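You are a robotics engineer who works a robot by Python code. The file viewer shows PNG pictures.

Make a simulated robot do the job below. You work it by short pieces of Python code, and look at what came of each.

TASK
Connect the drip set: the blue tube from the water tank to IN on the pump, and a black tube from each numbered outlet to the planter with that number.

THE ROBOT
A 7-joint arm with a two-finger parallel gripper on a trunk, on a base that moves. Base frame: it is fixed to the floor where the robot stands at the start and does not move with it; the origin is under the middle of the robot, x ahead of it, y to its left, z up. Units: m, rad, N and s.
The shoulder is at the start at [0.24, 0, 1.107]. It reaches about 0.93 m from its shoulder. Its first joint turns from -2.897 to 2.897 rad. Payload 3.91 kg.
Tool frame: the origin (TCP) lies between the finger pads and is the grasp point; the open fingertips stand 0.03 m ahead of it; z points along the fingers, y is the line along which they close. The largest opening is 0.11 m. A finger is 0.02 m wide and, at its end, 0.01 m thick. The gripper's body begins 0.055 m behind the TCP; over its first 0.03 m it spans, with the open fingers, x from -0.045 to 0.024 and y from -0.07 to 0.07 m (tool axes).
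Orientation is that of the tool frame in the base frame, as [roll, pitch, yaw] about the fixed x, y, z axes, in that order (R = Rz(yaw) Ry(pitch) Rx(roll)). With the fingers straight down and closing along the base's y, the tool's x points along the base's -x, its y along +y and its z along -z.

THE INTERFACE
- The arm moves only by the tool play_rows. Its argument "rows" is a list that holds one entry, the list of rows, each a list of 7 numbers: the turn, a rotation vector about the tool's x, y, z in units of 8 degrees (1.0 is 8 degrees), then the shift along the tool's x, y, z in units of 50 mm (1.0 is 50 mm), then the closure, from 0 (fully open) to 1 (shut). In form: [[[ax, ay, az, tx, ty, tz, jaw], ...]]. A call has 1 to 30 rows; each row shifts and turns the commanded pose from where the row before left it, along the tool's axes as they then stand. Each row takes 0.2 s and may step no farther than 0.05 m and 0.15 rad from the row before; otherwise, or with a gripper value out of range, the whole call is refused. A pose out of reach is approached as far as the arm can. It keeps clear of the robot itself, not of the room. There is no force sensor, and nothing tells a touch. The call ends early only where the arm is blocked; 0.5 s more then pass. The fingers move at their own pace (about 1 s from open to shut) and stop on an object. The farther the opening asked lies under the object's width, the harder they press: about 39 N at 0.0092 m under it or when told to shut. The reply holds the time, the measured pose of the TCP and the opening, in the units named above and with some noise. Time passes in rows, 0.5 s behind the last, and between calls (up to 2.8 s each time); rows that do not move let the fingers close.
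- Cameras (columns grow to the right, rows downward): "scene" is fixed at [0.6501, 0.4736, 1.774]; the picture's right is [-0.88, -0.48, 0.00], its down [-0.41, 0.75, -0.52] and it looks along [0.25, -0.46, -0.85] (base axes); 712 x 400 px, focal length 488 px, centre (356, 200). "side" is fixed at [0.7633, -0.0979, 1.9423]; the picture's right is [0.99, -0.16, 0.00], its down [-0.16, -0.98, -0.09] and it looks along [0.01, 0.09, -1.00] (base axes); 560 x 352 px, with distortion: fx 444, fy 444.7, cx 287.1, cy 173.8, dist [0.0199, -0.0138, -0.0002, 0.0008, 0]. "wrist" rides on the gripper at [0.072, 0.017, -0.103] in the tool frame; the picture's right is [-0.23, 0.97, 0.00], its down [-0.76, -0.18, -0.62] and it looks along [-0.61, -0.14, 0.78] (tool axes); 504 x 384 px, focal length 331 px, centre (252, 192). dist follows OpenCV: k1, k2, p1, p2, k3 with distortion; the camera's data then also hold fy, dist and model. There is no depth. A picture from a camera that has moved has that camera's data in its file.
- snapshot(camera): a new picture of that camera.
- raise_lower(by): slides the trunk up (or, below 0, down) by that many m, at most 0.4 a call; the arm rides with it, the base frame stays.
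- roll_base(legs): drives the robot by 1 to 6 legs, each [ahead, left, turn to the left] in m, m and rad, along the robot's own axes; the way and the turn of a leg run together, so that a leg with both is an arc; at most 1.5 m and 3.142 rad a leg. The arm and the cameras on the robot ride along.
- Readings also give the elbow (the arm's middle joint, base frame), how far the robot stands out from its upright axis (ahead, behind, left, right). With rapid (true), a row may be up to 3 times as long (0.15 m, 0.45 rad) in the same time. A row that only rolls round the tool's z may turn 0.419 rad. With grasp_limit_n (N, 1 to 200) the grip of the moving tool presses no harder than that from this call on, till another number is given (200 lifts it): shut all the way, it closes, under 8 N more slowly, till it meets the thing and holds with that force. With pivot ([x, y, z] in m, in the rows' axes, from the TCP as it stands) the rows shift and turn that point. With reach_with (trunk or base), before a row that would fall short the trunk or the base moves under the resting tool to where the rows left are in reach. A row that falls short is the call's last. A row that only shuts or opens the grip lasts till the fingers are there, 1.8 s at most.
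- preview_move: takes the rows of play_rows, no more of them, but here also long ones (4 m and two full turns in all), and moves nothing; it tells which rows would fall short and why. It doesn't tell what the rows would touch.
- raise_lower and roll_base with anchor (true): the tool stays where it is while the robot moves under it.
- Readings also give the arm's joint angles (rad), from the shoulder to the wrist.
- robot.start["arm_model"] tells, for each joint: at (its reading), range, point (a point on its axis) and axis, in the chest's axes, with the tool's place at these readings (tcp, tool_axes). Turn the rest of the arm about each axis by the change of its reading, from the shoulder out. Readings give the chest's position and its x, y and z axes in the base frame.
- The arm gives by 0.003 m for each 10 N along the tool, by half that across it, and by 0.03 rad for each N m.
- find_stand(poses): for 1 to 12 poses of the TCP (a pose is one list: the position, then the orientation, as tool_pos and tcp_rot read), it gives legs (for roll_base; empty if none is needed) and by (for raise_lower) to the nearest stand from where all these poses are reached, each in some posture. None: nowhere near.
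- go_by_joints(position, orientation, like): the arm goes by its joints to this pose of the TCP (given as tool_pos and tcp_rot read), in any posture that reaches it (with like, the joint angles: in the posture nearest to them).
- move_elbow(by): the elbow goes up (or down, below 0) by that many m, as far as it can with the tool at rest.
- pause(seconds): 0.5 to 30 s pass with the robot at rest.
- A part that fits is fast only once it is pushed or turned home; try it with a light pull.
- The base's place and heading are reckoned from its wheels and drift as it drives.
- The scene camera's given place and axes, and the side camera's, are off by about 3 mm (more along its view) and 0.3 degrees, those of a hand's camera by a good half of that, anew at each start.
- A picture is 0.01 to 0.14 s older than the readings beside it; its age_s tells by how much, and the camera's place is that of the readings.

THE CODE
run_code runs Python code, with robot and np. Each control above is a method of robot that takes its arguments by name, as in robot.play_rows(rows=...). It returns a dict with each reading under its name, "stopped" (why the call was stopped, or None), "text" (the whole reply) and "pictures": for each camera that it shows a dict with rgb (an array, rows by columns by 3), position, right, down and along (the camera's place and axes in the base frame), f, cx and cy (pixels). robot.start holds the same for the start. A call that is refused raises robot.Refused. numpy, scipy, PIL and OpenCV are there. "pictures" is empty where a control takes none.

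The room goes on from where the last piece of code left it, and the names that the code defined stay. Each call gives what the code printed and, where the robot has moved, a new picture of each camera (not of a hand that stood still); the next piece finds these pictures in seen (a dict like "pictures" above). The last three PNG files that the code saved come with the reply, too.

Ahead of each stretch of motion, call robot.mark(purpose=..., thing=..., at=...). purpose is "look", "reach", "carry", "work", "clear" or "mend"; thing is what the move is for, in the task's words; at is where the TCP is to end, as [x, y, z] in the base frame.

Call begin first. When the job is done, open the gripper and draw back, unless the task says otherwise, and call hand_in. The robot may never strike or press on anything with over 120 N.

Request:
begin()

```text
The code runs in /workdir/runs/start0.
time_s: 0.0
tool_pos: [0.5071, -0.3182, 1.1269]
tcp_rot: [-3.141, -0.002, 3.141]
finger_gap: 0.1103
joint angles: [-0.19, 1.957, 1.223, 1.909, 1.084, 1.744, 1.311]
elbow: [0.5683, 0.0283, 1.2556]
trunk travel left (down, up): [-0.622, 0.06]
robot x, y, heading: [-0.0008, -0.0026, -0.003]
stands out: [0.641, 0.34, 0.34, 0.388]
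chest position: [0.1399, 0.0006, 1.108]
chest axes: [[1.0, 0.0, 0.0], [0.0, 1.0, 0.0], [0.0, 0.0, 1.0]]
at 0 s; pictures: scene, wrist, side
```

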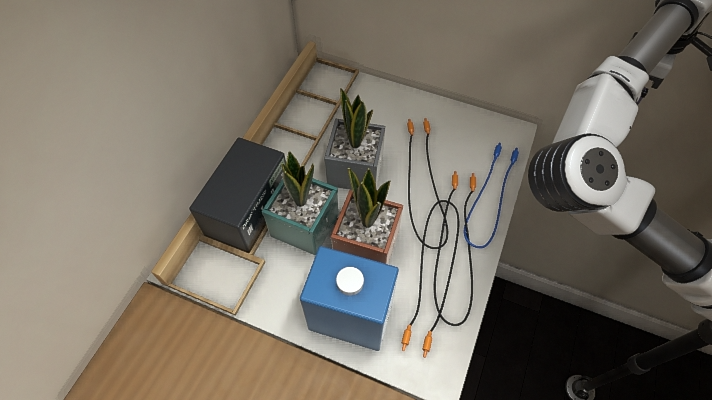

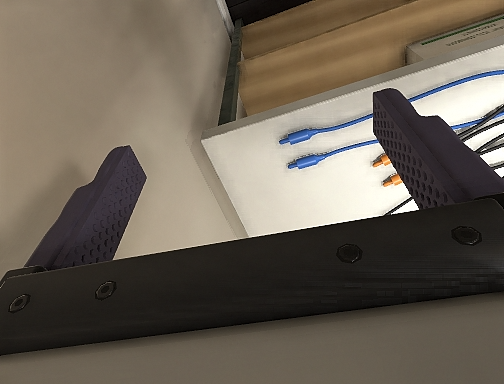

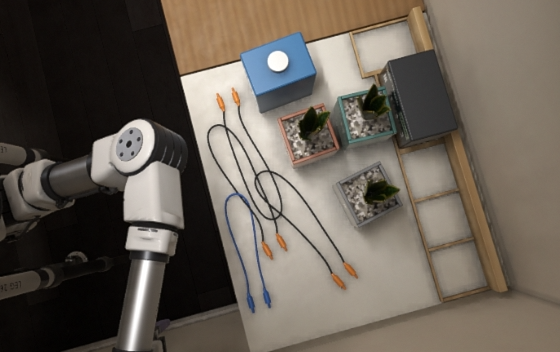

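```python
import json
from PIL import Image
s=robot.start
for k,v in s.items():
    if k!='pictures': print(k,':',v)
for c,p in s['pictures'].items():
    print(c,{k:(v if k!='rgb' else v.shape) for k,v in p.items()})
def up(p,box,scale,name):
    im=Image.fromarray(np.asarray(p['rgb'] if isinstance(p,dict) else p).astype(np.uint8))
    if box: im=im.crop(box)
    im=im.resize((int(im.width*scale),int(im.height*scale)),Image.LANCZOS); im.save(name)
up(s['pictures']['scene'],(140,30,560,400),3,'a.png')
up(s['pictures']['side'],(170,0,520,352),3.2,'b.png')
print([m for m in dir(robot) if not m.startswith('_')])
```

```text
stopped : None
text : time_s: 0.0
tool_pos: [0.5071, -0.3182, 1.1269]
tcp_rot: [-3.141, -0.002, 3.141]
finger_gap: 0.1103
joint angles: [-0.19, 1.957, 1.223, 1.909, 1.084, 1.744, 1.311]
elbow: [0.5683, 0.0283, 1.2556]
trunk travel left (down, up): [-0.622, 0.06]
robot x, y, heading: [-0.0008, -0.0026, -0.003]
stands out: [0.641, 0.34, 0.34, 0.388]
chest position: [0.1399, 0.0006, 1.108]
chest axes: [[1.0, 0.0, 0.0], [0.0, 1.0, 0.0], [0.0, 0.0, 1.0]]
time_s : 0.0
tool_pos : [0.5071, -0.3182, 1.1269]
tcp_rot : [-3.141, -0.002, 3.141]
finger_gap : 0.1103
joint angles : [-0.19, 1.957, 1.223, 1.909, 1.084, 1.744, 1.311]
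elbow : [0.5683, 0.0283, 1.2556]
trunk travel left (down, up) : [-0.622, 0.06]
robot x, y, heading : [-0.0008, -0.0026, -0.003]
stands out : [0.641, 0.34, 0.34, 0.388]
chest position : [0.1399, 0.0006, 1.108]
chest axes : [[1.0, 0.0, 0.0], [0.0, 1.0, 0.0], [0.0, 0.0, 1.0]]
arm_model : {'at': [-0.18989, 1.95704, 1.22295, 1.90991, 1.08455, 1.74393, 1.30987], 'range': [[-2.86234, 2.86234], [-1.15192, 2.16421], [-2.56563, 2.56563], [0.03491, 2.56563], [-2.86234, 2.86234], [-2.00713, 2.00713], [-3.00197, 3.00197]], 'point': [[0.1, 0.0, 0.1], [0.1, 0.0, 0.0], [0.1983, 0.0189, 0.0407], [0.4293, 0.0295, 0.1467], [0.4309, -0.0854, 0.1828], [0.3686, -0.3184, 0.225], [0.3686, -0.3184, 0.155]], 'axis': [[0.0, 0.0, -1.0], [0.1887, -0.982, 0.0], [0.9097, 0.1748, 0.3766], [0.412, -0.2679, -0.8709], [-0.2543, -0.9516, 0.1724], [0.9661, -0.2582, -0.0001], [-0.0001, 0.0, -1.0]], 'slides': [False, False, False, False, False, False, False], 'tcp': [0.3686, -0.3184, 0.02], 'tool_axes': [[-1.0, 0.0002, 0.0001], [0.0002, 1.0, 0.0], [-0.0001, 0.0, -1.0]]}
scene {'position': array([0.6501, 0.4736, 1.774 ]), 'right': array([-0.877 , -0.4804,  0.    ]), 'down': array([-0.41  ,  0.7485, -0.5212]), 'along': array([ 0.2504, -0.4571, -0.8535]), 'f': 488.2, 'cx': 356.0, 'cy': 200.0, 'age_s': 0.092, 'rgb': (400, 712, 3)}
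wrist {'position': array([ 0.4363, -0.3023,  1.2297]), 'right': array([2.264e-01, 9.740e-01, 3.000e-04]), 'down': array([ 0.7624, -0.1774,  0.6223]), 'along': array([ 0.6063, -0.1406, -0.7827]), 'f': 330.8, 'cx': 252.0, 'cy': 192.0, 'age_s': 0.055, 'rgb': (384, 504, 3)}
side {'position': array([ 0.7633, -0.0979,  1.9423]), 'right': array([ 0.9872, -0.1595,  0.    ]), 'down': array([-0.1589, -0.9834, -0.0881]), 'along': array([ 0.0141,  0.087 , -0.9961]), 'f': 444.0, 'cx': 287.1, 'cy': 173.8, 'fy': 444.7, 'dist': array([ 0.0199, -0.0138, -0.0002,  0.0008,  0.    ]), 'model': 'radial', 'age_s': 0.053, 'rgb': (352, 560, 3)}
['Refused', 'start']
at 0 s; pictures: a.png, b.png
```

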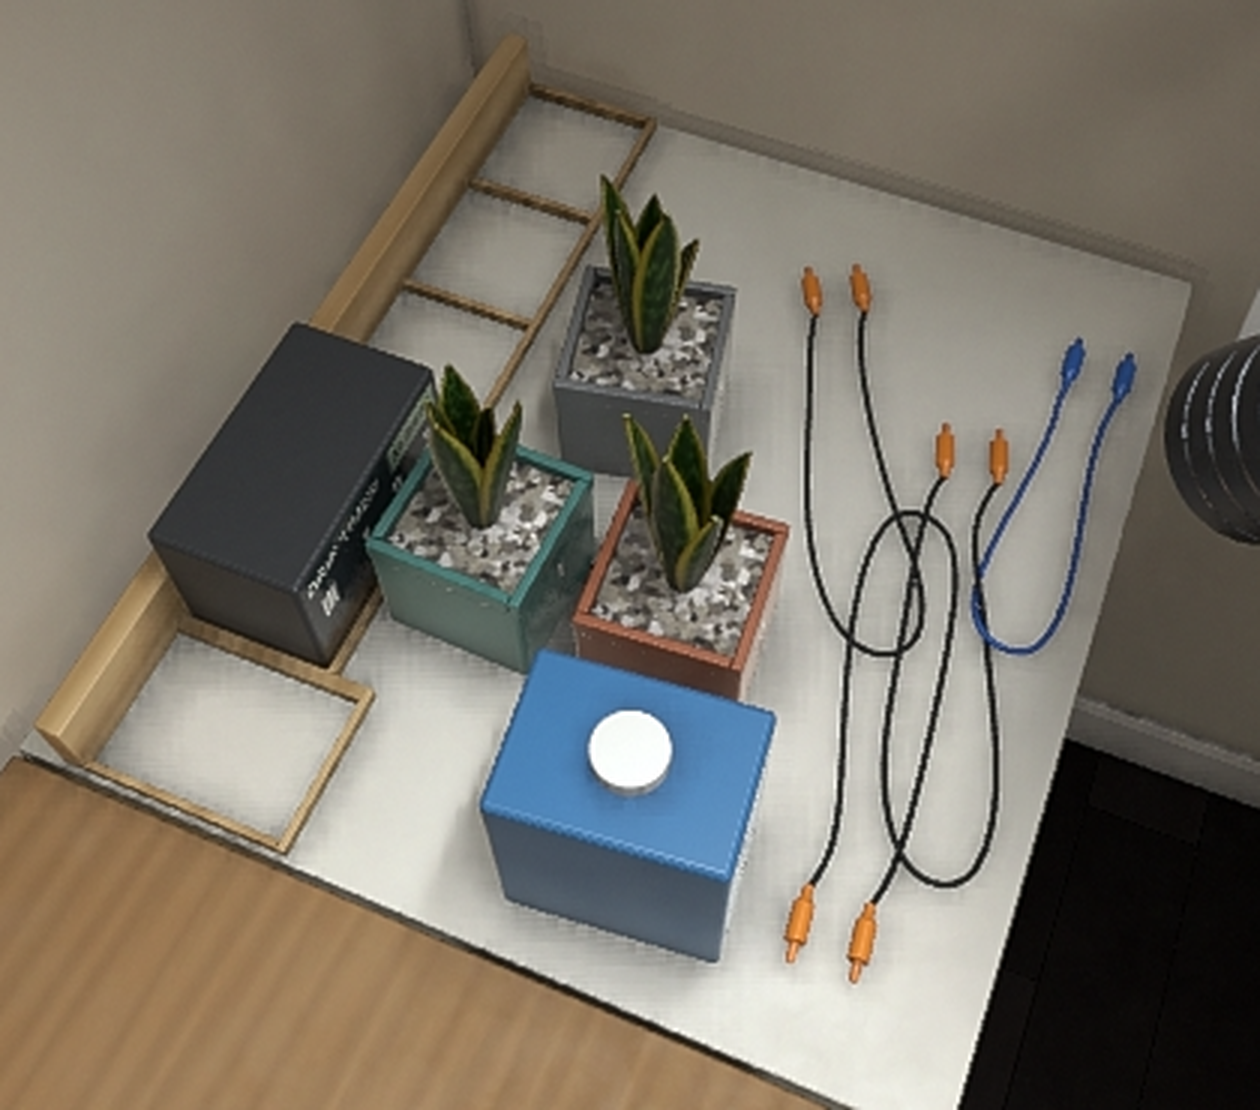

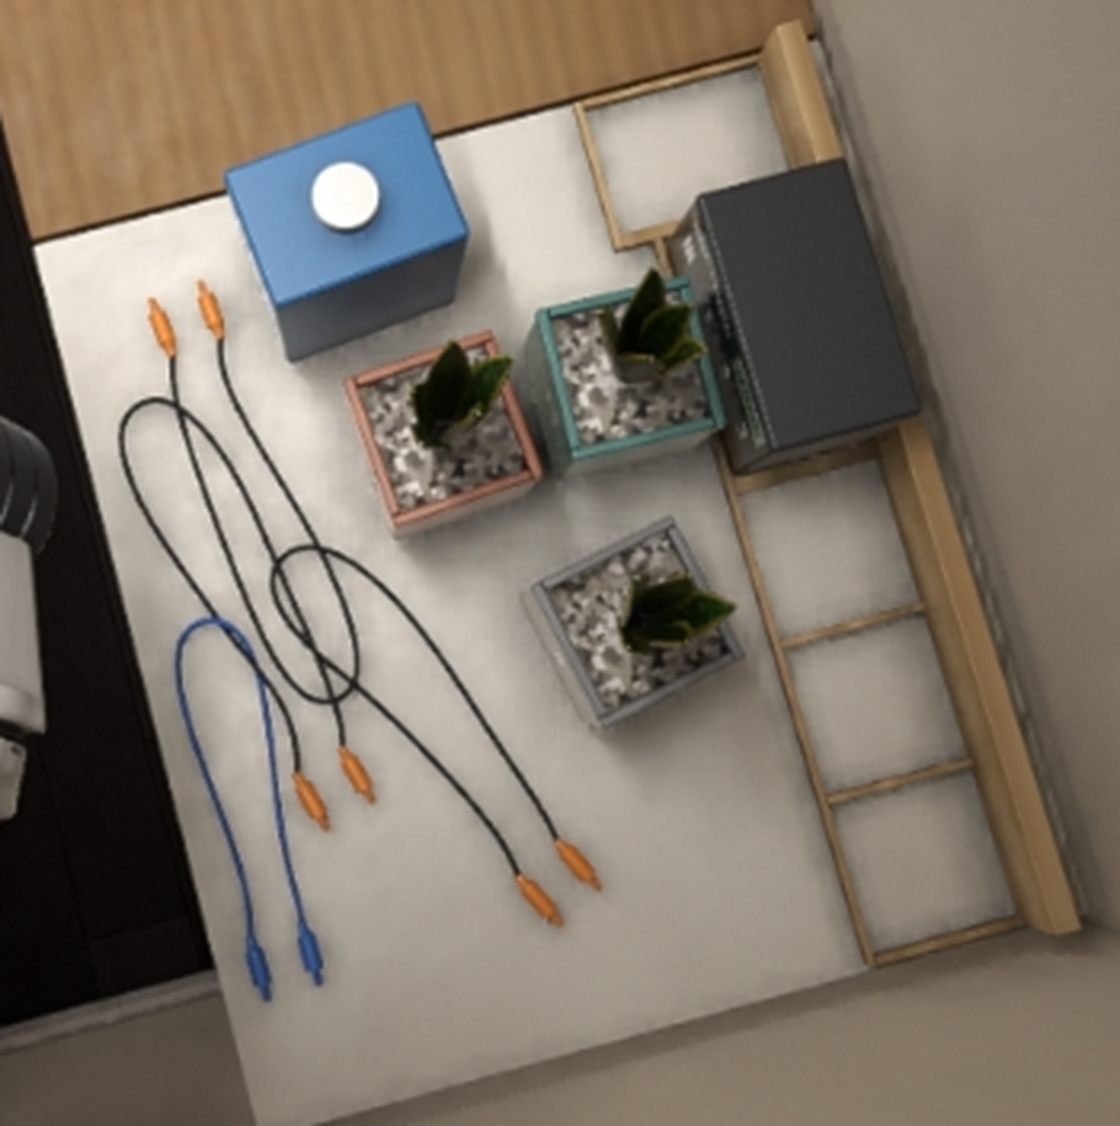

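```python
import cv2
from scipy.spatial.transform import Rotation as Rot
def avg(cam,n=6):
    ps=[robot.snapshot(camera=cam)['pictures'][cam] for i in range(n)]
    p=dict(ps[-1]); p['rgb']=np.mean([q['rgb'].astype(float) for q in ps],0)
    for k in ['position','right','down','along']: p[k]=np.mean([q[k] for q in ps],0)
    return p
def ray(p,u,v):
    if 'dist' in p:
        K=np.array([[p['f'],0,p['cx']],[0,p['fy'],p['cy']],[0,0,1]])
        x,y=cv2.undistortPoints(np.array([[[u,v]]],float),K,np.array(p['dist']))[0,0]
    else: x,y=(u-p['cx'])/p['f'],(v-p['cy'])/p['f']
    d=p['along']+x*p['right']+y*p['down']
    return np.array(p['position']),d/np.linalg.norm(d)
def proj(p,P):
    d=np.array(P,float)-p['position']; z=d@p['along']; x=d@p['right']/z; y=d@p['down']/z
    if 'dist' in p:
        k1,k2,p1,p2,k3=p['dist']; r=x*x+y*y; g=1+k1*r+k2*r*r
        x,y=x*g+2*p1*x*y+p2*(r+2*x*x), y*g+p1*(r+2*y*y)+2*p2*x*y
        return np.stack([p['cx']+p['f']*x,p['cy']+p['fy']*y],-1)
    return np.stack([p['cx']+p['f']*x,p['cy']+p['f']*y],-1)
def tri(obs):
    A=np.zeros((3,3));b=np.zeros(3)
    for p,u,v in obs:
        o,d=ray(p,u,v); M=np.eye(3)-np.outer(d,d); A+=M;b+=M@o
    P=np.linalg.solve(A,b)
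    return P,[np.round(proj(p,P)-[u,v],1) for p,u,v in obs]
def onz(p,u,v,z):
    o,d=ray(p,u,v); return o+d*(z-o[2])/d[2]
np.set_printoptions(precision=4,suppress=True,linewidth=150)
SC=avg('scene');SD=avg('side');W0=avg('wrist')
a=lambda u,v:(SC,140+u/3,30+v/3)
b=lambda u,v:(SD,170+u/3.2,v/3.2)
pts={'tank cap':(a(630,750),b(345,196)),
'tank t1':(a(483,805),b(415,103)),'tank t2':(a(727,877),b(226,174)),'tank t3':(a(774,714),b(278,304)),'tank t4':(a(541,652),b(468,234)),
'pump t1':(a(150,538),b(843,160)),'pump t2':(a(293,582),b(699,196)),'pump t3':(a(433,371),b(772,452)),'pump t4':(a(297,324),b(918,408)),
'green1':(a(368,540),b(688,279)),'green2':(a(512,603),b(538,313)),'green3':(a(592,474),b(574,459)),
'red1':(a(574,617),b(491,332)),'red2':(a(741,666),b(347,381)),'red3':(a(788,526),b(395,527)),
'grey1':(a(555,382),b(671,518)),'grey2':(a(713,408),b(533,585)),'grey3':(a(736,289),b(603,722)),'grey4':(a(586,267),b(745,655)),
'plugA1':(a(800,921),b(210,311)),'plugA2':(a(863,938),b(161,328)),
'plugB1':(a(945,453),b(356,773)),'plugB2':(a(998,458),b(310,799)),
'plugC1':(a(812,293),b(577,864)),'plugC2':(a(860,290),b(538,899)),
'blue1':(a(1073,363),b(310,953)),'blue2':(a(1125,378),b(259,969)),
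'frame1':(a(284,850),b(578,106)),'frame2':(a(371,692),b(618,246)),'frame3':(a(653,121),b(872,962)),
'frame4':(a(530,326),b(785,645)),'frame5':(a(591,219),b(830,800)),
'table1':(a(1191,283),(W0,202,140))}
for k,o in pts.items(): print(k,*tri(o))
up(SC,(180,130,420,300),5,'a.png')
up(SD,(250,30,480,240),5,'b.png')
up(W0,None,2,'c.png')
```

```text
tank cap [0.7979 0.2166 1.0415] [array([2.2, 0.7]), array([ 1.6, -0.8])]
tank t1 [0.8541 0.2765 1.0277] [array([2.2, 0.7]), array([ 1.5, -0.8])]
tank t2 [0.7229 0.2486 1.0271] [array([2.1, 0.6]), array([ 1.5, -0.6])]
tank t3 [0.7425 0.156  1.029 ] [array([1.4, 0.4]), array([ 1.1, -0.5])]
tank t4 [0.8742 0.1838 1.0257] [array([1.9, 0.6]), array([ 1.4, -0.7])]
pump t1 [1.1505 0.2121 0.9679] [array([2.1, 0.7]), array([ 1.6, -1.1])]
pump t2 [1.0434 0.199  0.9821] [array([2.8, 0.9]), array([ 2.2, -1.3])]
pump t3 [1.0633 0.0158 0.9704] [array([2. , 0.7]), array([ 1.8, -0.9])]
pump t4 [1.1663 0.0293 0.9742] [array([1.9, 0.7]), array([ 1.8, -1. ])]
green1 [1.0287 0.1459 0.9663] [array([2.1, 0.7]), array([ 1.7, -1. ])]
green2 [0.923  0.1396 0.9653] [array([3.1, 0.9]), array([ 2.4, -1.3])]
green3 [0.9286 0.0333 0.9654] [array([2.1, 0.7]), array([ 1.8, -0.9])]
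red1 [0.886  0.1305 0.9665] [array([2. , 0.6]), array([ 1.6, -0.8])]
red2 [0.7807 0.1115 0.9685] [array([1.7, 0.5]), array([ 1.4, -0.6])]
red3 [0.7985 0.0063 0.9641] [array([2.2, 0.6]), array([ 1.9, -0.8])]
grey1 [ 0.9871 -0.0181  0.9674] [array([2. , 0.7]), array([ 1.8, -0.9])]
grey2 [ 0.8837 -0.0492  0.9694] [array([1.3, 0.4]), array([ 1.2, -0.5])]
grey3 [ 0.9157 -0.1483  0.97  ] [array([1.7, 0.5]), array([ 1.6, -0.7])]
grey4 [ 1.021  -0.1189  0.9644] [array([1.8, 0.6]), array([ 1.8, -0.8])]
plugA1 [0.6868 0.2038 0.8678] [array([1.8, 0.6]), array([ 1.4, -0.5])]
plugA2 [0.6482 0.1956 0.8713] [array([1.9, 0.6]), array([ 1.4, -0.5])]
plugB1 [ 0.7425 -0.1617  0.8683] [array([1.7, 0.4]), array([ 1.5, -0.6])]
plugB2 [ 0.706  -0.175   0.8705] [array([1.9, 0.4]), array([ 1.7, -0.6])]
plugC1 [ 0.8947 -0.2539  0.8666] [array([1.7, 0.5]), array([ 1.7, -0.7])]
plugC2 [ 0.8619 -0.2742  0.8679] [array([1.8, 0.5]), array([ 1.8, -0.7])]
blue1 [ 0.6882 -0.286   0.8691] [array([1.7, 0.3]), array([ 1.6, -0.6])]
blue2 [ 0.6487 -0.2915  0.869 ] [array([1.5, 0.3]), array([ 1.4, -0.5])]
frame1 [0.9946 0.32   0.8654] [array([1.7, 0.5]), array([ 1.2, -0.8])]
frame2 [1.0057 0.2039 0.8701] [array([1.9, 0.6]), array([ 1.5, -0.8])]
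frame3 [ 1.0959 -0.3573  0.8707] [array([1.5, 0.5]), array([ 1.7, -0.7])]
frame4 [ 1.0773 -0.1189  0.8634] [array([1.3, 0.5]), array([ 1.2, -0.6])]
frame5 [ 1.089  -0.2374  0.8662] [array([1.5, 0.6]), array([ 1.6, -0.7])]
table1 [ 0.6337 -0.4164  0.8537] [array([0.6, 1.8]), array([-1.2,  3.3])]
at 0 s; pictures: a.png, b.png, c.png
```

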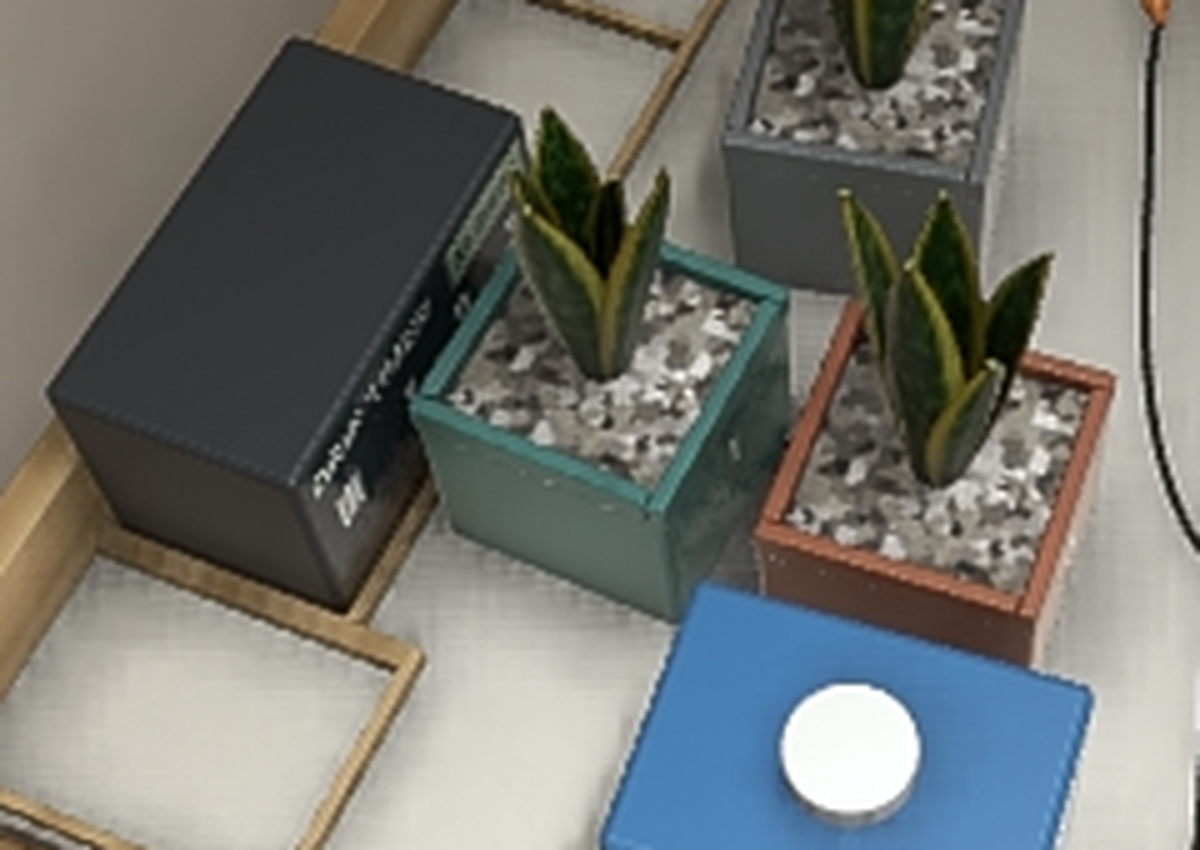

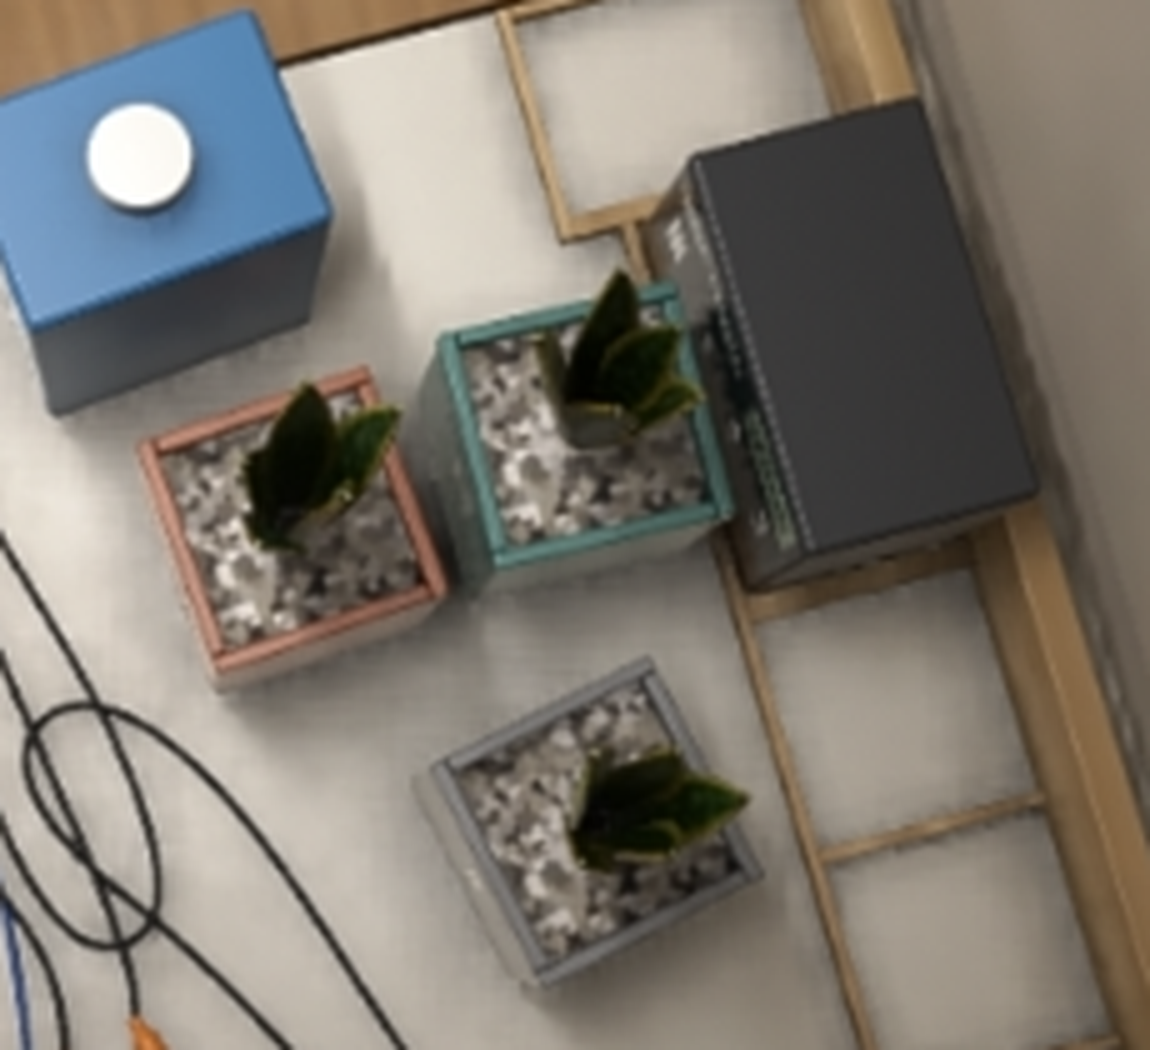

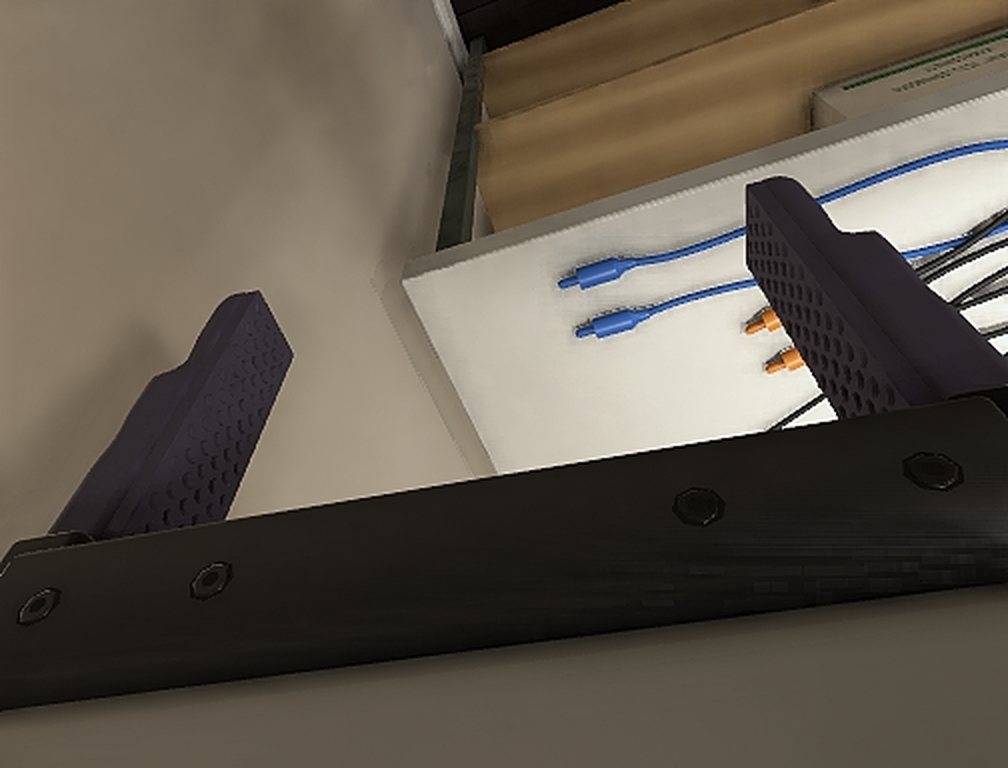

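```python
def Rt(yaw,t,roll=0):
    yaw,t,roll=np.radians([yaw,t,roll])
    z=np.array([np.sin(t),0,-np.cos(t)]); x=-np.array([np.cos(t),0,np.sin(t)]); y=np.cross(z,x)
    return Rot.from_euler('z',yaw).as_matrix()@Rot.from_euler('x',roll).as_matrix()@np.stack([x,y,z],1)
def eul(R): return Rot.from_matrix(R).as_euler('xyz').tolist()
def pose(r): return np.array(r['tool_pos']),Rot.from_euler('xyz',r['tcp_rot']).as_matrix()
rs=[robot.snapshot(camera='wrist') for i in range(10)]
print(rs[0]['text'])
print(np.array([r['tool_pos']+r['tcp_rot']+[r['finger_gap']] for r in rs]))
for r in rs[:4]:
    p,R=pose(r); w=r['pictures']['wrist']
    print(R.T@(w['position']-p),R.T@w['right'],R.T@w['along'], w['position'])
AM=s['arm_model']
def fk(q,chest,full=False):
    R=np.eye(3);t=np.zeros(3);pts=[]
    for i in range(7):
        a=np.array(AM['axis'][i]);a/=np.linalg.norm(a);p=np.array(AM['point'][i])
        pts.append(R@p+t+chest)
        Ri=Rot.from_rotvec(a*(q[i]-AM['at'][i])).as_matrix()
        t=t+R@(p-Ri@p);R=R@Ri
    P=R@np.array(AM['tcp'])+t+chest; RR=R@np.array(AM['tool_axes']).T
    return (P,RR,pts) if full else (P,RR)
print(fk(s['joint angles'],np.array(s['chest position']),True))
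poses=[[0.649,-0.29,0.89]+eul(Rt(-90,15)),[0.648,0.196,0.89]+eul(Rt(100,15)),[1.03,0.18,0.92]+eul(Rt(5,15)),[1.04,0.04,0.92]+eul(Rt(5,15)),[0.71,0.2,0.92]+eul(Rt(12,15)),[0.89,-0.25,0.89]+eul(Rt(-65,15))]
print(robot.find_stand(poses=poses)['text'])
```

```text
taken
Traceback (most recent call last):
  File "code3", line 10, in <module>
    print(np.array([r['tool_pos']+r['tcp_rot']+[r['finger_gap']] for r in rs]))
                    ~^^^^^^^^^^^^
KeyError: 'tool_pos'
at 0 s; pictures: none, as the robot has not moved
```

```python
print(rs[0].keys())
for r in rs[:6]:
    w=r['pictures']['wrist']; print(w['position'],w['right'],w['along'],w['age_s'])
print(np.abs(rs[0]['pictures']['wrist']['rgb'].astype(float)-rs[1]['pictures']['wrist']['rgb']).mean())
p,R=pose(s); w=s['pictures']['wrist']
print(R.T@(w['position']-p),R.T@w['right'],R.T@w['along'], w['position'])
AM=s['arm_model']
def fk(q,chest,full=False):
    R=np.eye(3);t=np.zeros(3);pts=[]
    for i in range(7):
        a=np.array(AM['axis'][i]);a/=np.linalg.norm(a);p=np.array(AM['point'][i])
        pts.append(R@p+t+chest)
        Ri=Rot.from_rotvec(a*(q[i]-AM['at'][i])).as_matrix()
        t=t+R@(p-Ri@p);R=R@Ri
    P=R@np.array(AM['tcp'])+t+chest; RR=R@np.array(AM['tool_axes']).T
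    return (P,RR,pts) if full else (P,RR)
print(fk(s['joint angles'],np.array(s['chest position']),True))
poses=[[0.649,-0.29,0.89]+eul(Rt(-90,15)),[0.648,0.196,0.89]+eul(Rt(100,15)),[1.03,0.18,0.92]+eul(Rt(5,15)),[1.04,0.04,0.92]+eul(Rt(5,15)),[0.71,0.2,0.92]+eul(Rt(12,15)),[0.89,-0.25,0.89]+eul(Rt(-65,15))]
print(robot.find_stand(poses=poses))
```

```text
dict_keys(['stopped', 'text', 'taken', 'pictures'])
[ 0.4363 -0.3023  1.2297] [0.2264 0.974  0.0003] [ 0.6063 -0.1406 -0.7827] 0.055
[ 0.4363 -0.3023  1.2297] [0.2264 0.974  0.0003] [ 0.6063 -0.1406 -0.7827] 0.055
[ 0.4363 -0.3023  1.2297] [0.2264 0.974  0.0003] [ 0.6063 -0.1406 -0.7827] 0.055
[ 0.4363 -0.3023  1.2297] [0.2264 0.974  0.0003] [ 0.6063 -0.1406 -0.7827] 0.055
[ 0.4363 -0.3023  1.2297] [0.2264 0.974  0.0003] [ 0.6063 -0.1406 -0.7827] 0.055
[ 0.4363 -0.3023  1.2297] [0.2264 0.974  0.0003] [ 0.6063 -0.1406 -0.7827] 0.055
8.730358520723104
[ 0.071   0.0158 -0.1027] [-0.2258  0.9741 -0.0013] [-0.6079 -0.1398  0.7816] [ 0.4363 -0.3023  1.2297]
(array([ 0.5087, -0.3178,  1.1281]), array([[-1.    ,  0.0005, -0.0009],
       [ 0.0005,  1.    , -0.0001],
       [ 0.0009, -0.0001, -1.    ]]), [array([0.2399, 0.0006, 1.208 ]), array([0.2399, 0.0006, 1.108 ]), array([0.3382, 0.0195, 1.1487]), array([0.5692, 0.0301, 1.2547]), array([ 0.5709, -0.0847,  1.2908]), array([ 0.5088, -0.3178,  1.3331]), array([ 0.5088, -0.3178,  1.2631])])
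{'stopped': None, 'text': 'legs: [[0.15, 0.075, 0.0]]\nby: 0.0', 'legs': [[0.15, 0.075, 0.0]], 'by': 0.0, 'pictures': {}}
at 0 s; pictures: scene, wrist, side
```

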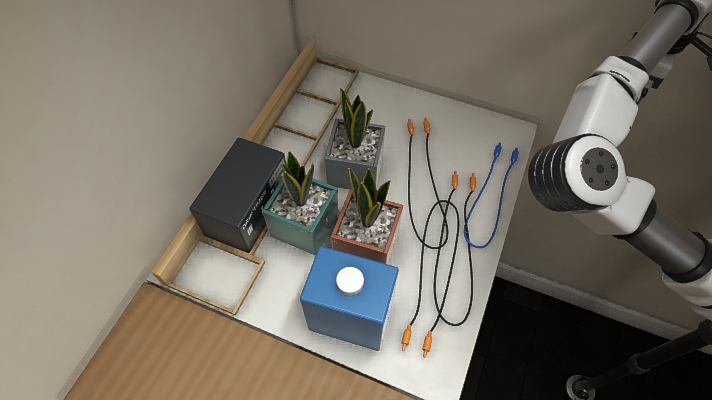

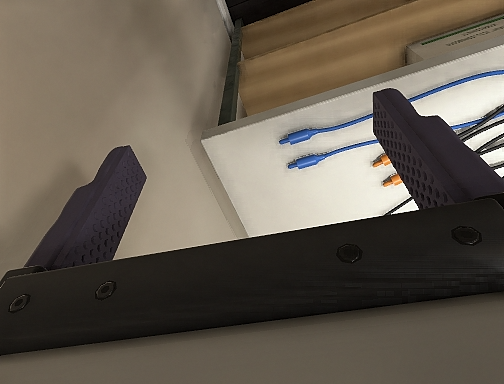

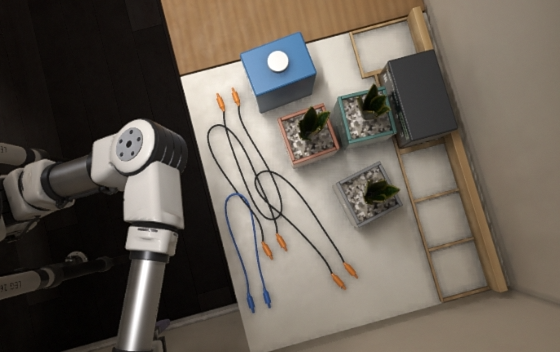

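```python
SC=avg('scene',24);SD=avg('side',24);W0=avg('wrist',12)
def upg(p,box,scale,name,g=1.0):
    x=np.asarray(p['rgb'] if isinstance(p,dict) else p).astype(float)
    x=255*(np.clip(x,0,255)/255)**g
    up(x,box,scale,name)
upg(SC,(390,160,510,340),6,'a.png',0.6)
upg(SC,(225,130,405,280),7,'b.png',0.6)
upg(SD,(370,50,450,160),9,'c.png',0.6)
```

```text
at 0 s; pictures: a.png, b.png, c.png
```

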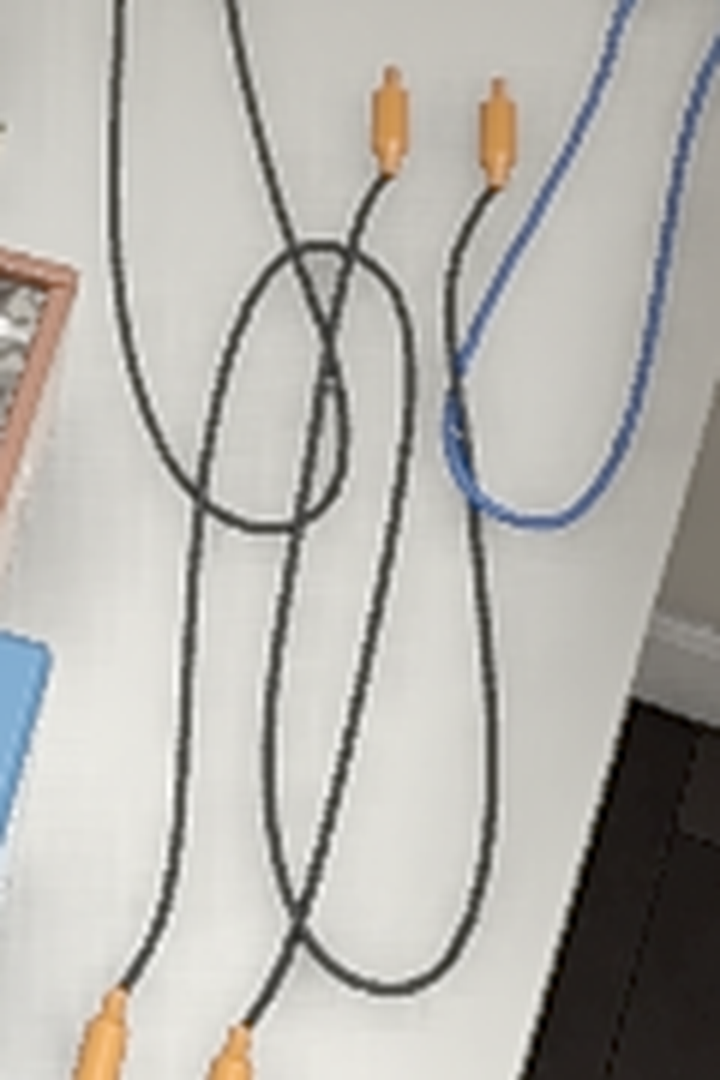

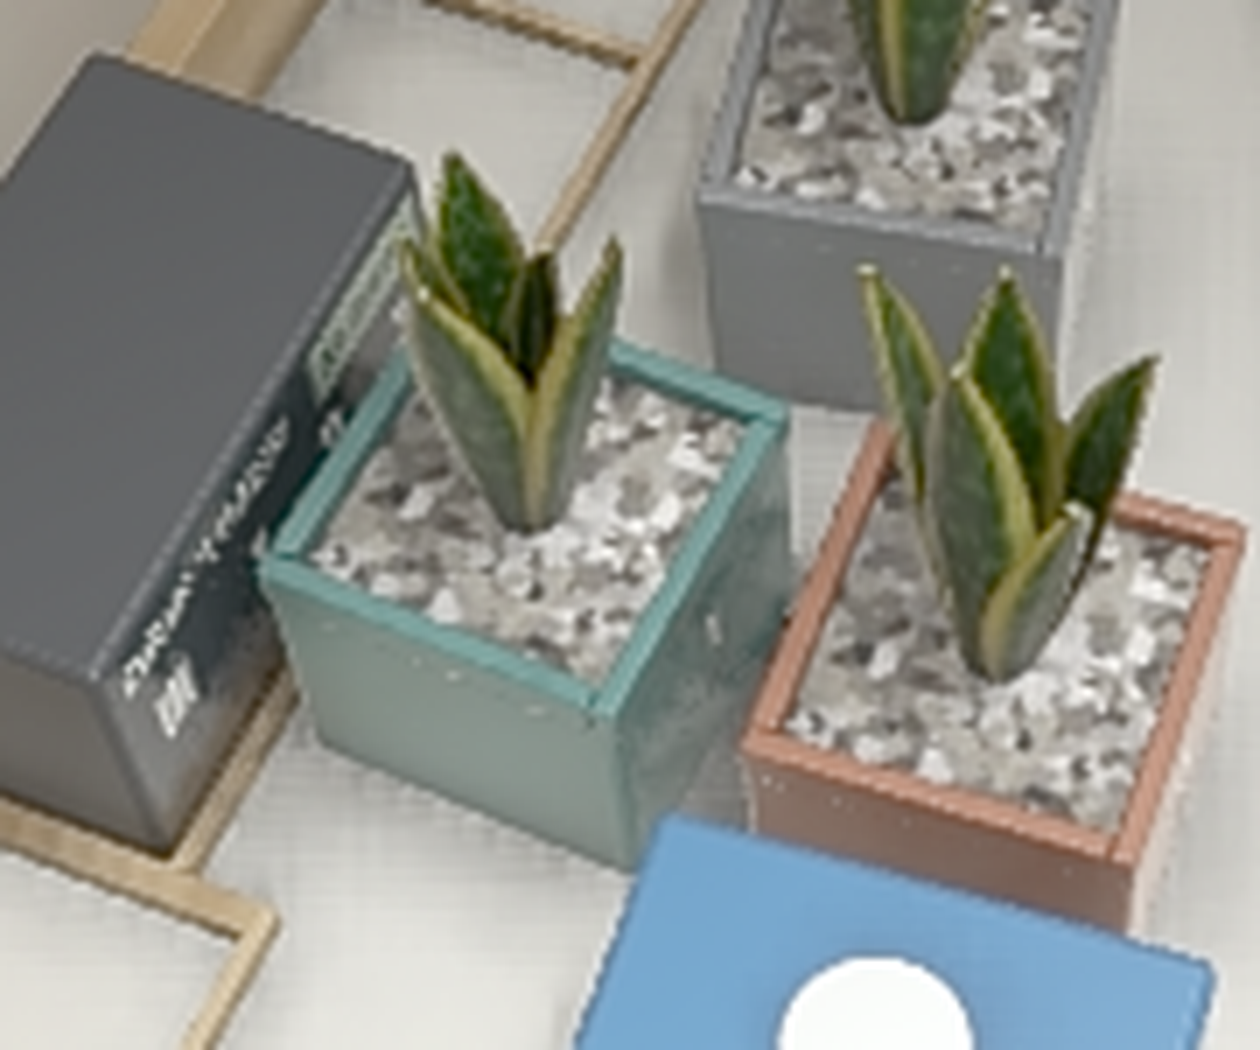

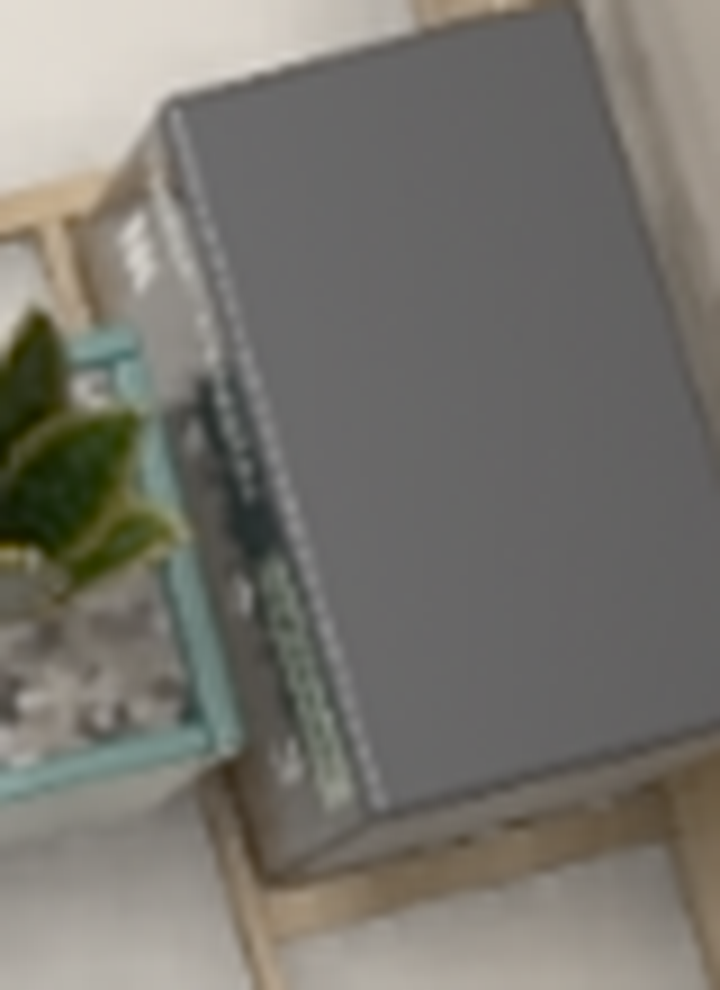

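```python
LOG=[]
robot.mark(purpose="reach",thing="the drip set",at=[0.657,-0.268,1.127])
r=robot.roll_base(legs=[[0.15,0.05,0.0]])
print(r['text']); LOG.append(r); last=r
W1=avg('wrist',10)
up(W1,None,2.4,'a.png')
print(r['pictures'].keys(), W1['position'])
```

```text
time_s: 1.7
tool_pos: [0.6589, -0.2739, 1.1271]
tcp_rot: [3.141, -0.001, 3.134]
finger_gap: 0.1103
joint angles: [-0.19, 1.957, 1.223, 1.909, 1.084, 1.744, 1.309]
elbow: [0.7225, 0.0716, 1.2544]
trunk travel left (down, up): [-0.622, 0.06]
robot x, y, heading: [0.1518, 0.0475, -0.008]
stands out: [0.641, 0.34, 0.34, 0.388]
chest position: [0.2923, 0.0484, 1.1061]
chest axes: [[1.0, -0.0068, -0.0004], [0.0068, 1.0, -0.0001], [0.0005, 0.0, 1.0]]
dict_keys([]) [ 0.5872 -0.2549  1.2297]
at 2 s; pictures: scene, wrist, side, a.png
```

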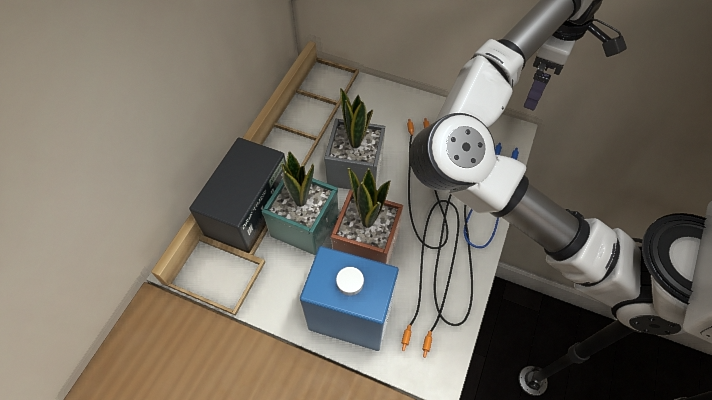

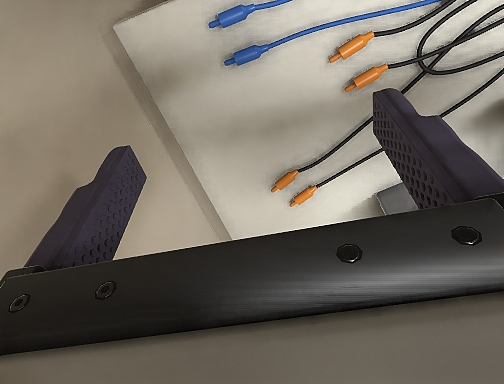

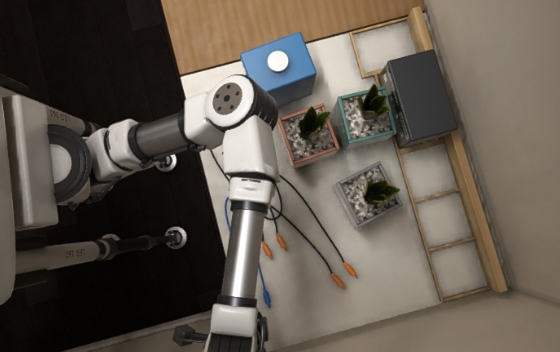

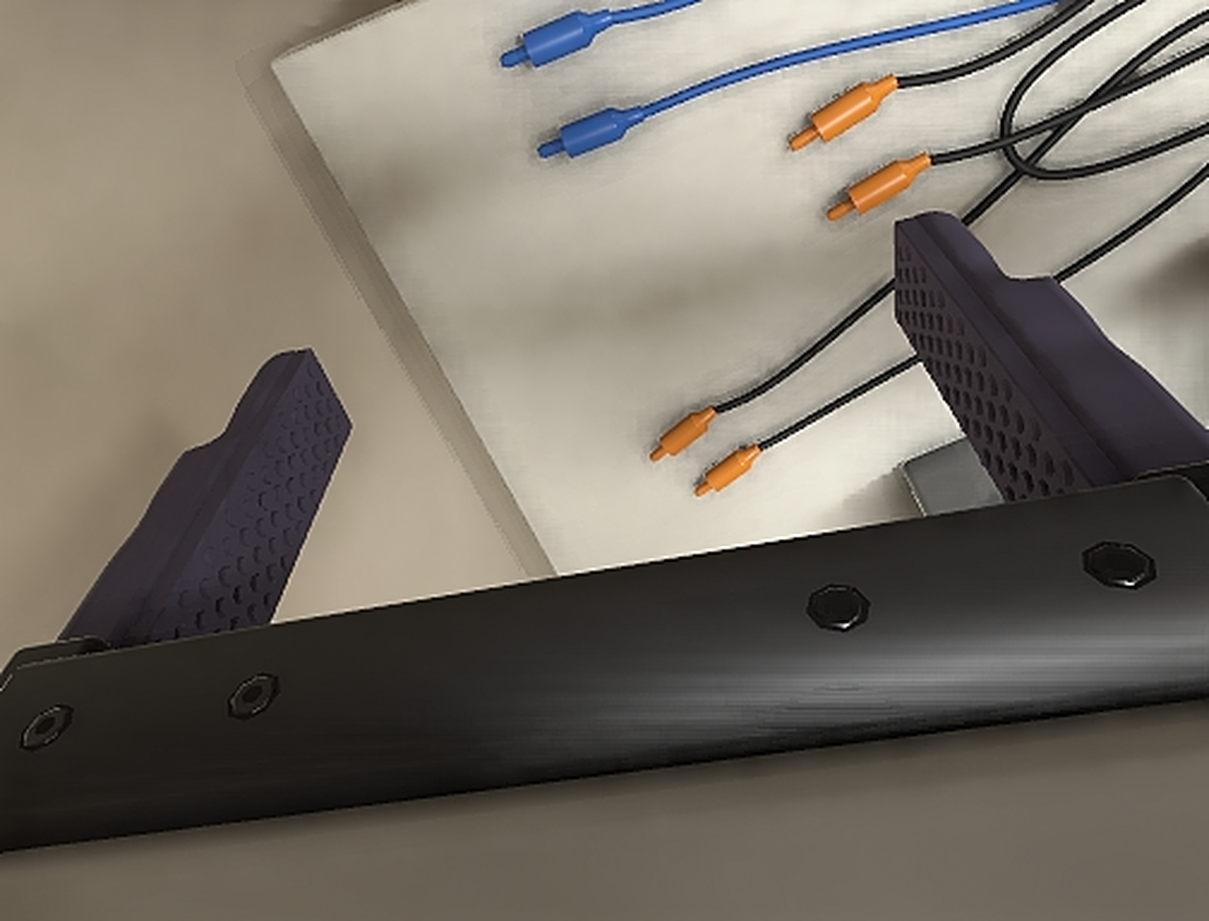

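```python
from scipy.spatial.transform import Slerp
from scipy.interpolate import PchipInterpolator
CAMP=np.array([0.072,0.017,-0.103])
w=s['pictures']['wrist']; p,R=pose(s)
CAMR=R.T@np.stack([w['right'],w['down'],w['along']],1)
def vcam(P,R):
    C=R@CAMR
    return dict(position=P+R@CAMP,right=C[:,0],down=C[:,1],along=C[:,2],f=330.8,cx=252.,cy=192.)
CMD=[pose(last)[0],Rt(np.degrees(-0.0068),0),0.0]
def torows(seq,start=None):
    P,R,j=start or CMD; rows=[]
    for P2,R2,j2 in seq:
        rv=Rot.from_matrix(R.T@R2).as_rotvec(); t=R.T@(P2-P)
        rows.append([*(np.degrees(rv)/8),*(t/0.05),float(np.clip(j2,0,1))]); P,R=P2,R2
    return [[float(x) for x in r] for r in rows]
def path(wps,v=0.04,w=0.12,start=None,smooth=True):
    """wps: list of (P,R,jaw); one flowing path through them; v,w = top step per row"""
    pts=[tuple(start or CMD)]+[(np.array(P,float),R,j) for P,R,j in wps]
    d=[max(np.linalg.norm(b[0]-a[0])/v,Rot.from_matrix(a[1].T@b[1]).magnitude()/w,1e-3) for a,b in zip(pts,pts[1:])]
    T=np.r_[0,np.cumsum(d)]
    Ps=np.array([p[0] for p in pts]); Js=[p[2] for p in pts]
    f=PchipInterpolator(T,Ps) if smooth and len(pts)>2 else (lambda t:np.array([np.interp(t,T,Ps[:,k]) for k in range(3)]))
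    sl=Slerp(T,Rot.from_matrix([p[1] for p in pts]))
    n=max(1,int(np.ceil(T[-1])))
    while True:
        if n>=4:
            wt=np.ones(n); wt[0]=0.55; wt[-1]=0.4; wt[-2]=0.8
        else: wt=np.ones(n)
        ts=np.minimum(np.cumsum(wt)/wt.sum()*T[-1],T[-1])
        seq=[(np.array(f(t)),sl(t).as_matrix(),float(np.interp(t,T,Js))) for t in ts]
        al=[pts[0]]+seq
        if all(np.linalg.norm(b[0]-a[0])<=min(0.0495,v*1.2) and Rot.from_matrix(a[1].T@b[1]).magnitude()<=min(0.148,w*1.2) for a,b in zip(al,al[1:])): return seq
        n+=1
def prev(seq):
    print(len(seq),'rows:',robot.preview_move(rows=[torows(seq)])['text'])
def play(seq,**kw):
    global CMD,last
    for i in range(0,len(seq),30):
        sub=seq[i:i+30]
        r=robot.play_rows(rows=[torows(sub)],**kw); last=r; LOG.append(r)
        CMD=[sub[-1][0].copy(),sub[-1][1].copy(),sub[-1][2]]
        P,R=pose(r)
        print('t',r['time_s'],'pos',P,'err mm',np.round((P-CMD[0])*1e3,1),'rot err deg',np.round(np.degrees(Rot.from_matrix(R@CMD[1].T).as_rotvec()),2),'gap',r['finger_gap'],'q',r['joint angles'],'elbow',r['elbow'],'stopped',r['stopped'])
        if r['stopped']:
            print(r['text']); CMD=[P,R,CMD[2]]; break
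    return r
targets={'tank':[0.733,0.202,0.895],'tanklab':[0.733,0.202,0.95],'red':[0.79,0.059,0.895],'grey':[0.9,-0.099,0.895],'green':[0.926,0.086,0.93]}
for cam,yaw,t in [((0.56,-0.14,1.06),35,28),((0.58,-0.12,1.06),40,28),((0.56,-0.12,1.04),40,32),((0.56,-0.16,1.04),42,34)]:
    R=Rt(yaw,t);P=np.array(cam)-R@CAMP; c=vcam(P,R)
    print(cam,yaw,t,P,{k:np.round(proj(c,x)) for k,x in targets.items()})
    prev(path([(P,R,0)]))
```

```text
(0.56, -0.14, 1.06) 35 28 [ 0.6614 -0.0897  1.0029] {'tank': array([467., 141.]), 'tanklab': array([488., 188.]), 'red': array([324., 152.]), 'grey': array([147., 186.]), 'green': array([287., 229.])}
7 rows: every row is in reach
(0.58, -0.12, 1.06) 40 28 [ 0.6767 -0.0611  1.0029] {'tank': array([439., 140.]), 'tanklab': array([458., 189.]), 'red': array([293., 144.]), 'grey': array([ 99., 174.]), 'green': array([254., 227.])}
8 rows: every row is in reach
(0.56, -0.12, 1.04) 40 32 [ 0.6595 -0.0587  0.9908] {'tank': array([423., 142.]), 'tanklab': array([440., 191.]), 'red': array([280., 149.]), 'grey': array([ 90., 179.]), 'green': array([244., 224.])}
8 rows: would fall short: row 8 (row 8: joint 4 at its end (1 is at the shoulder); short by 0.018 m and 0.052 rad; the last pose is in reach with the trunk moved by -0.05 m; with reach_with the robot looks for a place from which the rows are in reach)
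(0.56, -0.16, 1.04) 42 34 [ 0.6585 -0.0942  0.9949] {'tank': array([430., 139.]), 'tanklab': array([445., 185.]), 'red': array([300., 145.]), 'grey': array([117., 171.]), 'green': array([257., 214.])}
8 rows: every row is in reach
at 2 s; pictures: scene, wrist, side
```

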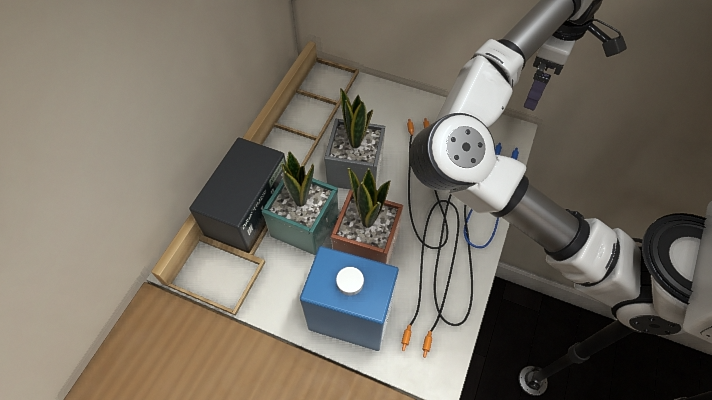

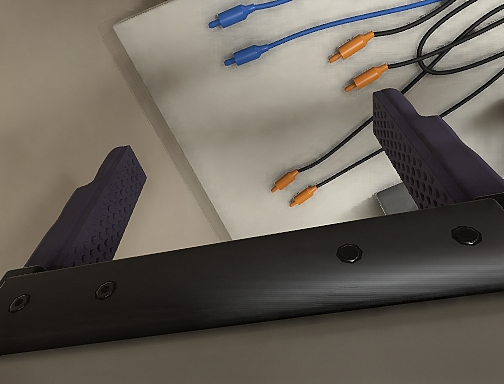

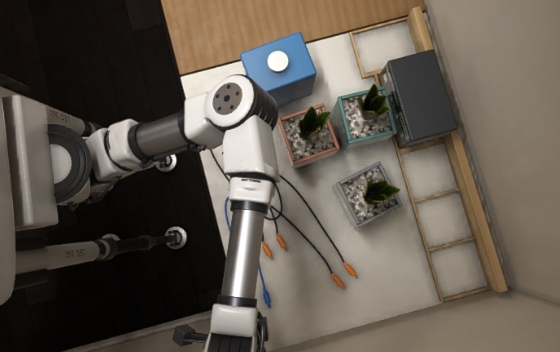

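```python
cam,yaw,t=(0.565,-0.155,1.06),35,33
R=Rt(yaw,t);P=np.array(cam)-R@CAMP; c=vcam(P,R)
print(P,{k:np.round(proj(c,x)) for k,x in targets.items()})
seq=path([(P,R,0)]); pv=robot.preview_move(rows=[torows(seq)])['text']; print(pv)
if 'every row' in pv:
    robot.mark(purpose="look",thing="sockets and numbers of the tank and planters",at=P.tolist())
    play(seq)
    W2=avg('wrist',12)
    upg(np.rot90(W2['rgb'],2),None,2.6,'a.png',0.8)
```

```text
[ 0.6702 -0.1021  1.0128] {'tank': array([477., 109.]), 'tanklab': array([496., 156.]), 'red': array([334., 122.]), 'grey': array([156., 158.]), 'green': array([293., 199.])}
every row is in reach
t 3.8 pos [ 0.6708 -0.1006  1.011 ] err mm [ 0.6  1.5 -1.8] rot err deg [-0.25 -0.03 -0.04] gap 0.1103 q [-0.497, 2.023, 1.426, 2.506, 1.473, 1.791, 0.525] elbow [0.6933, 0.1687, 1.272] stopped None
at 4 s; pictures: scene, wrist, side, a.png
```

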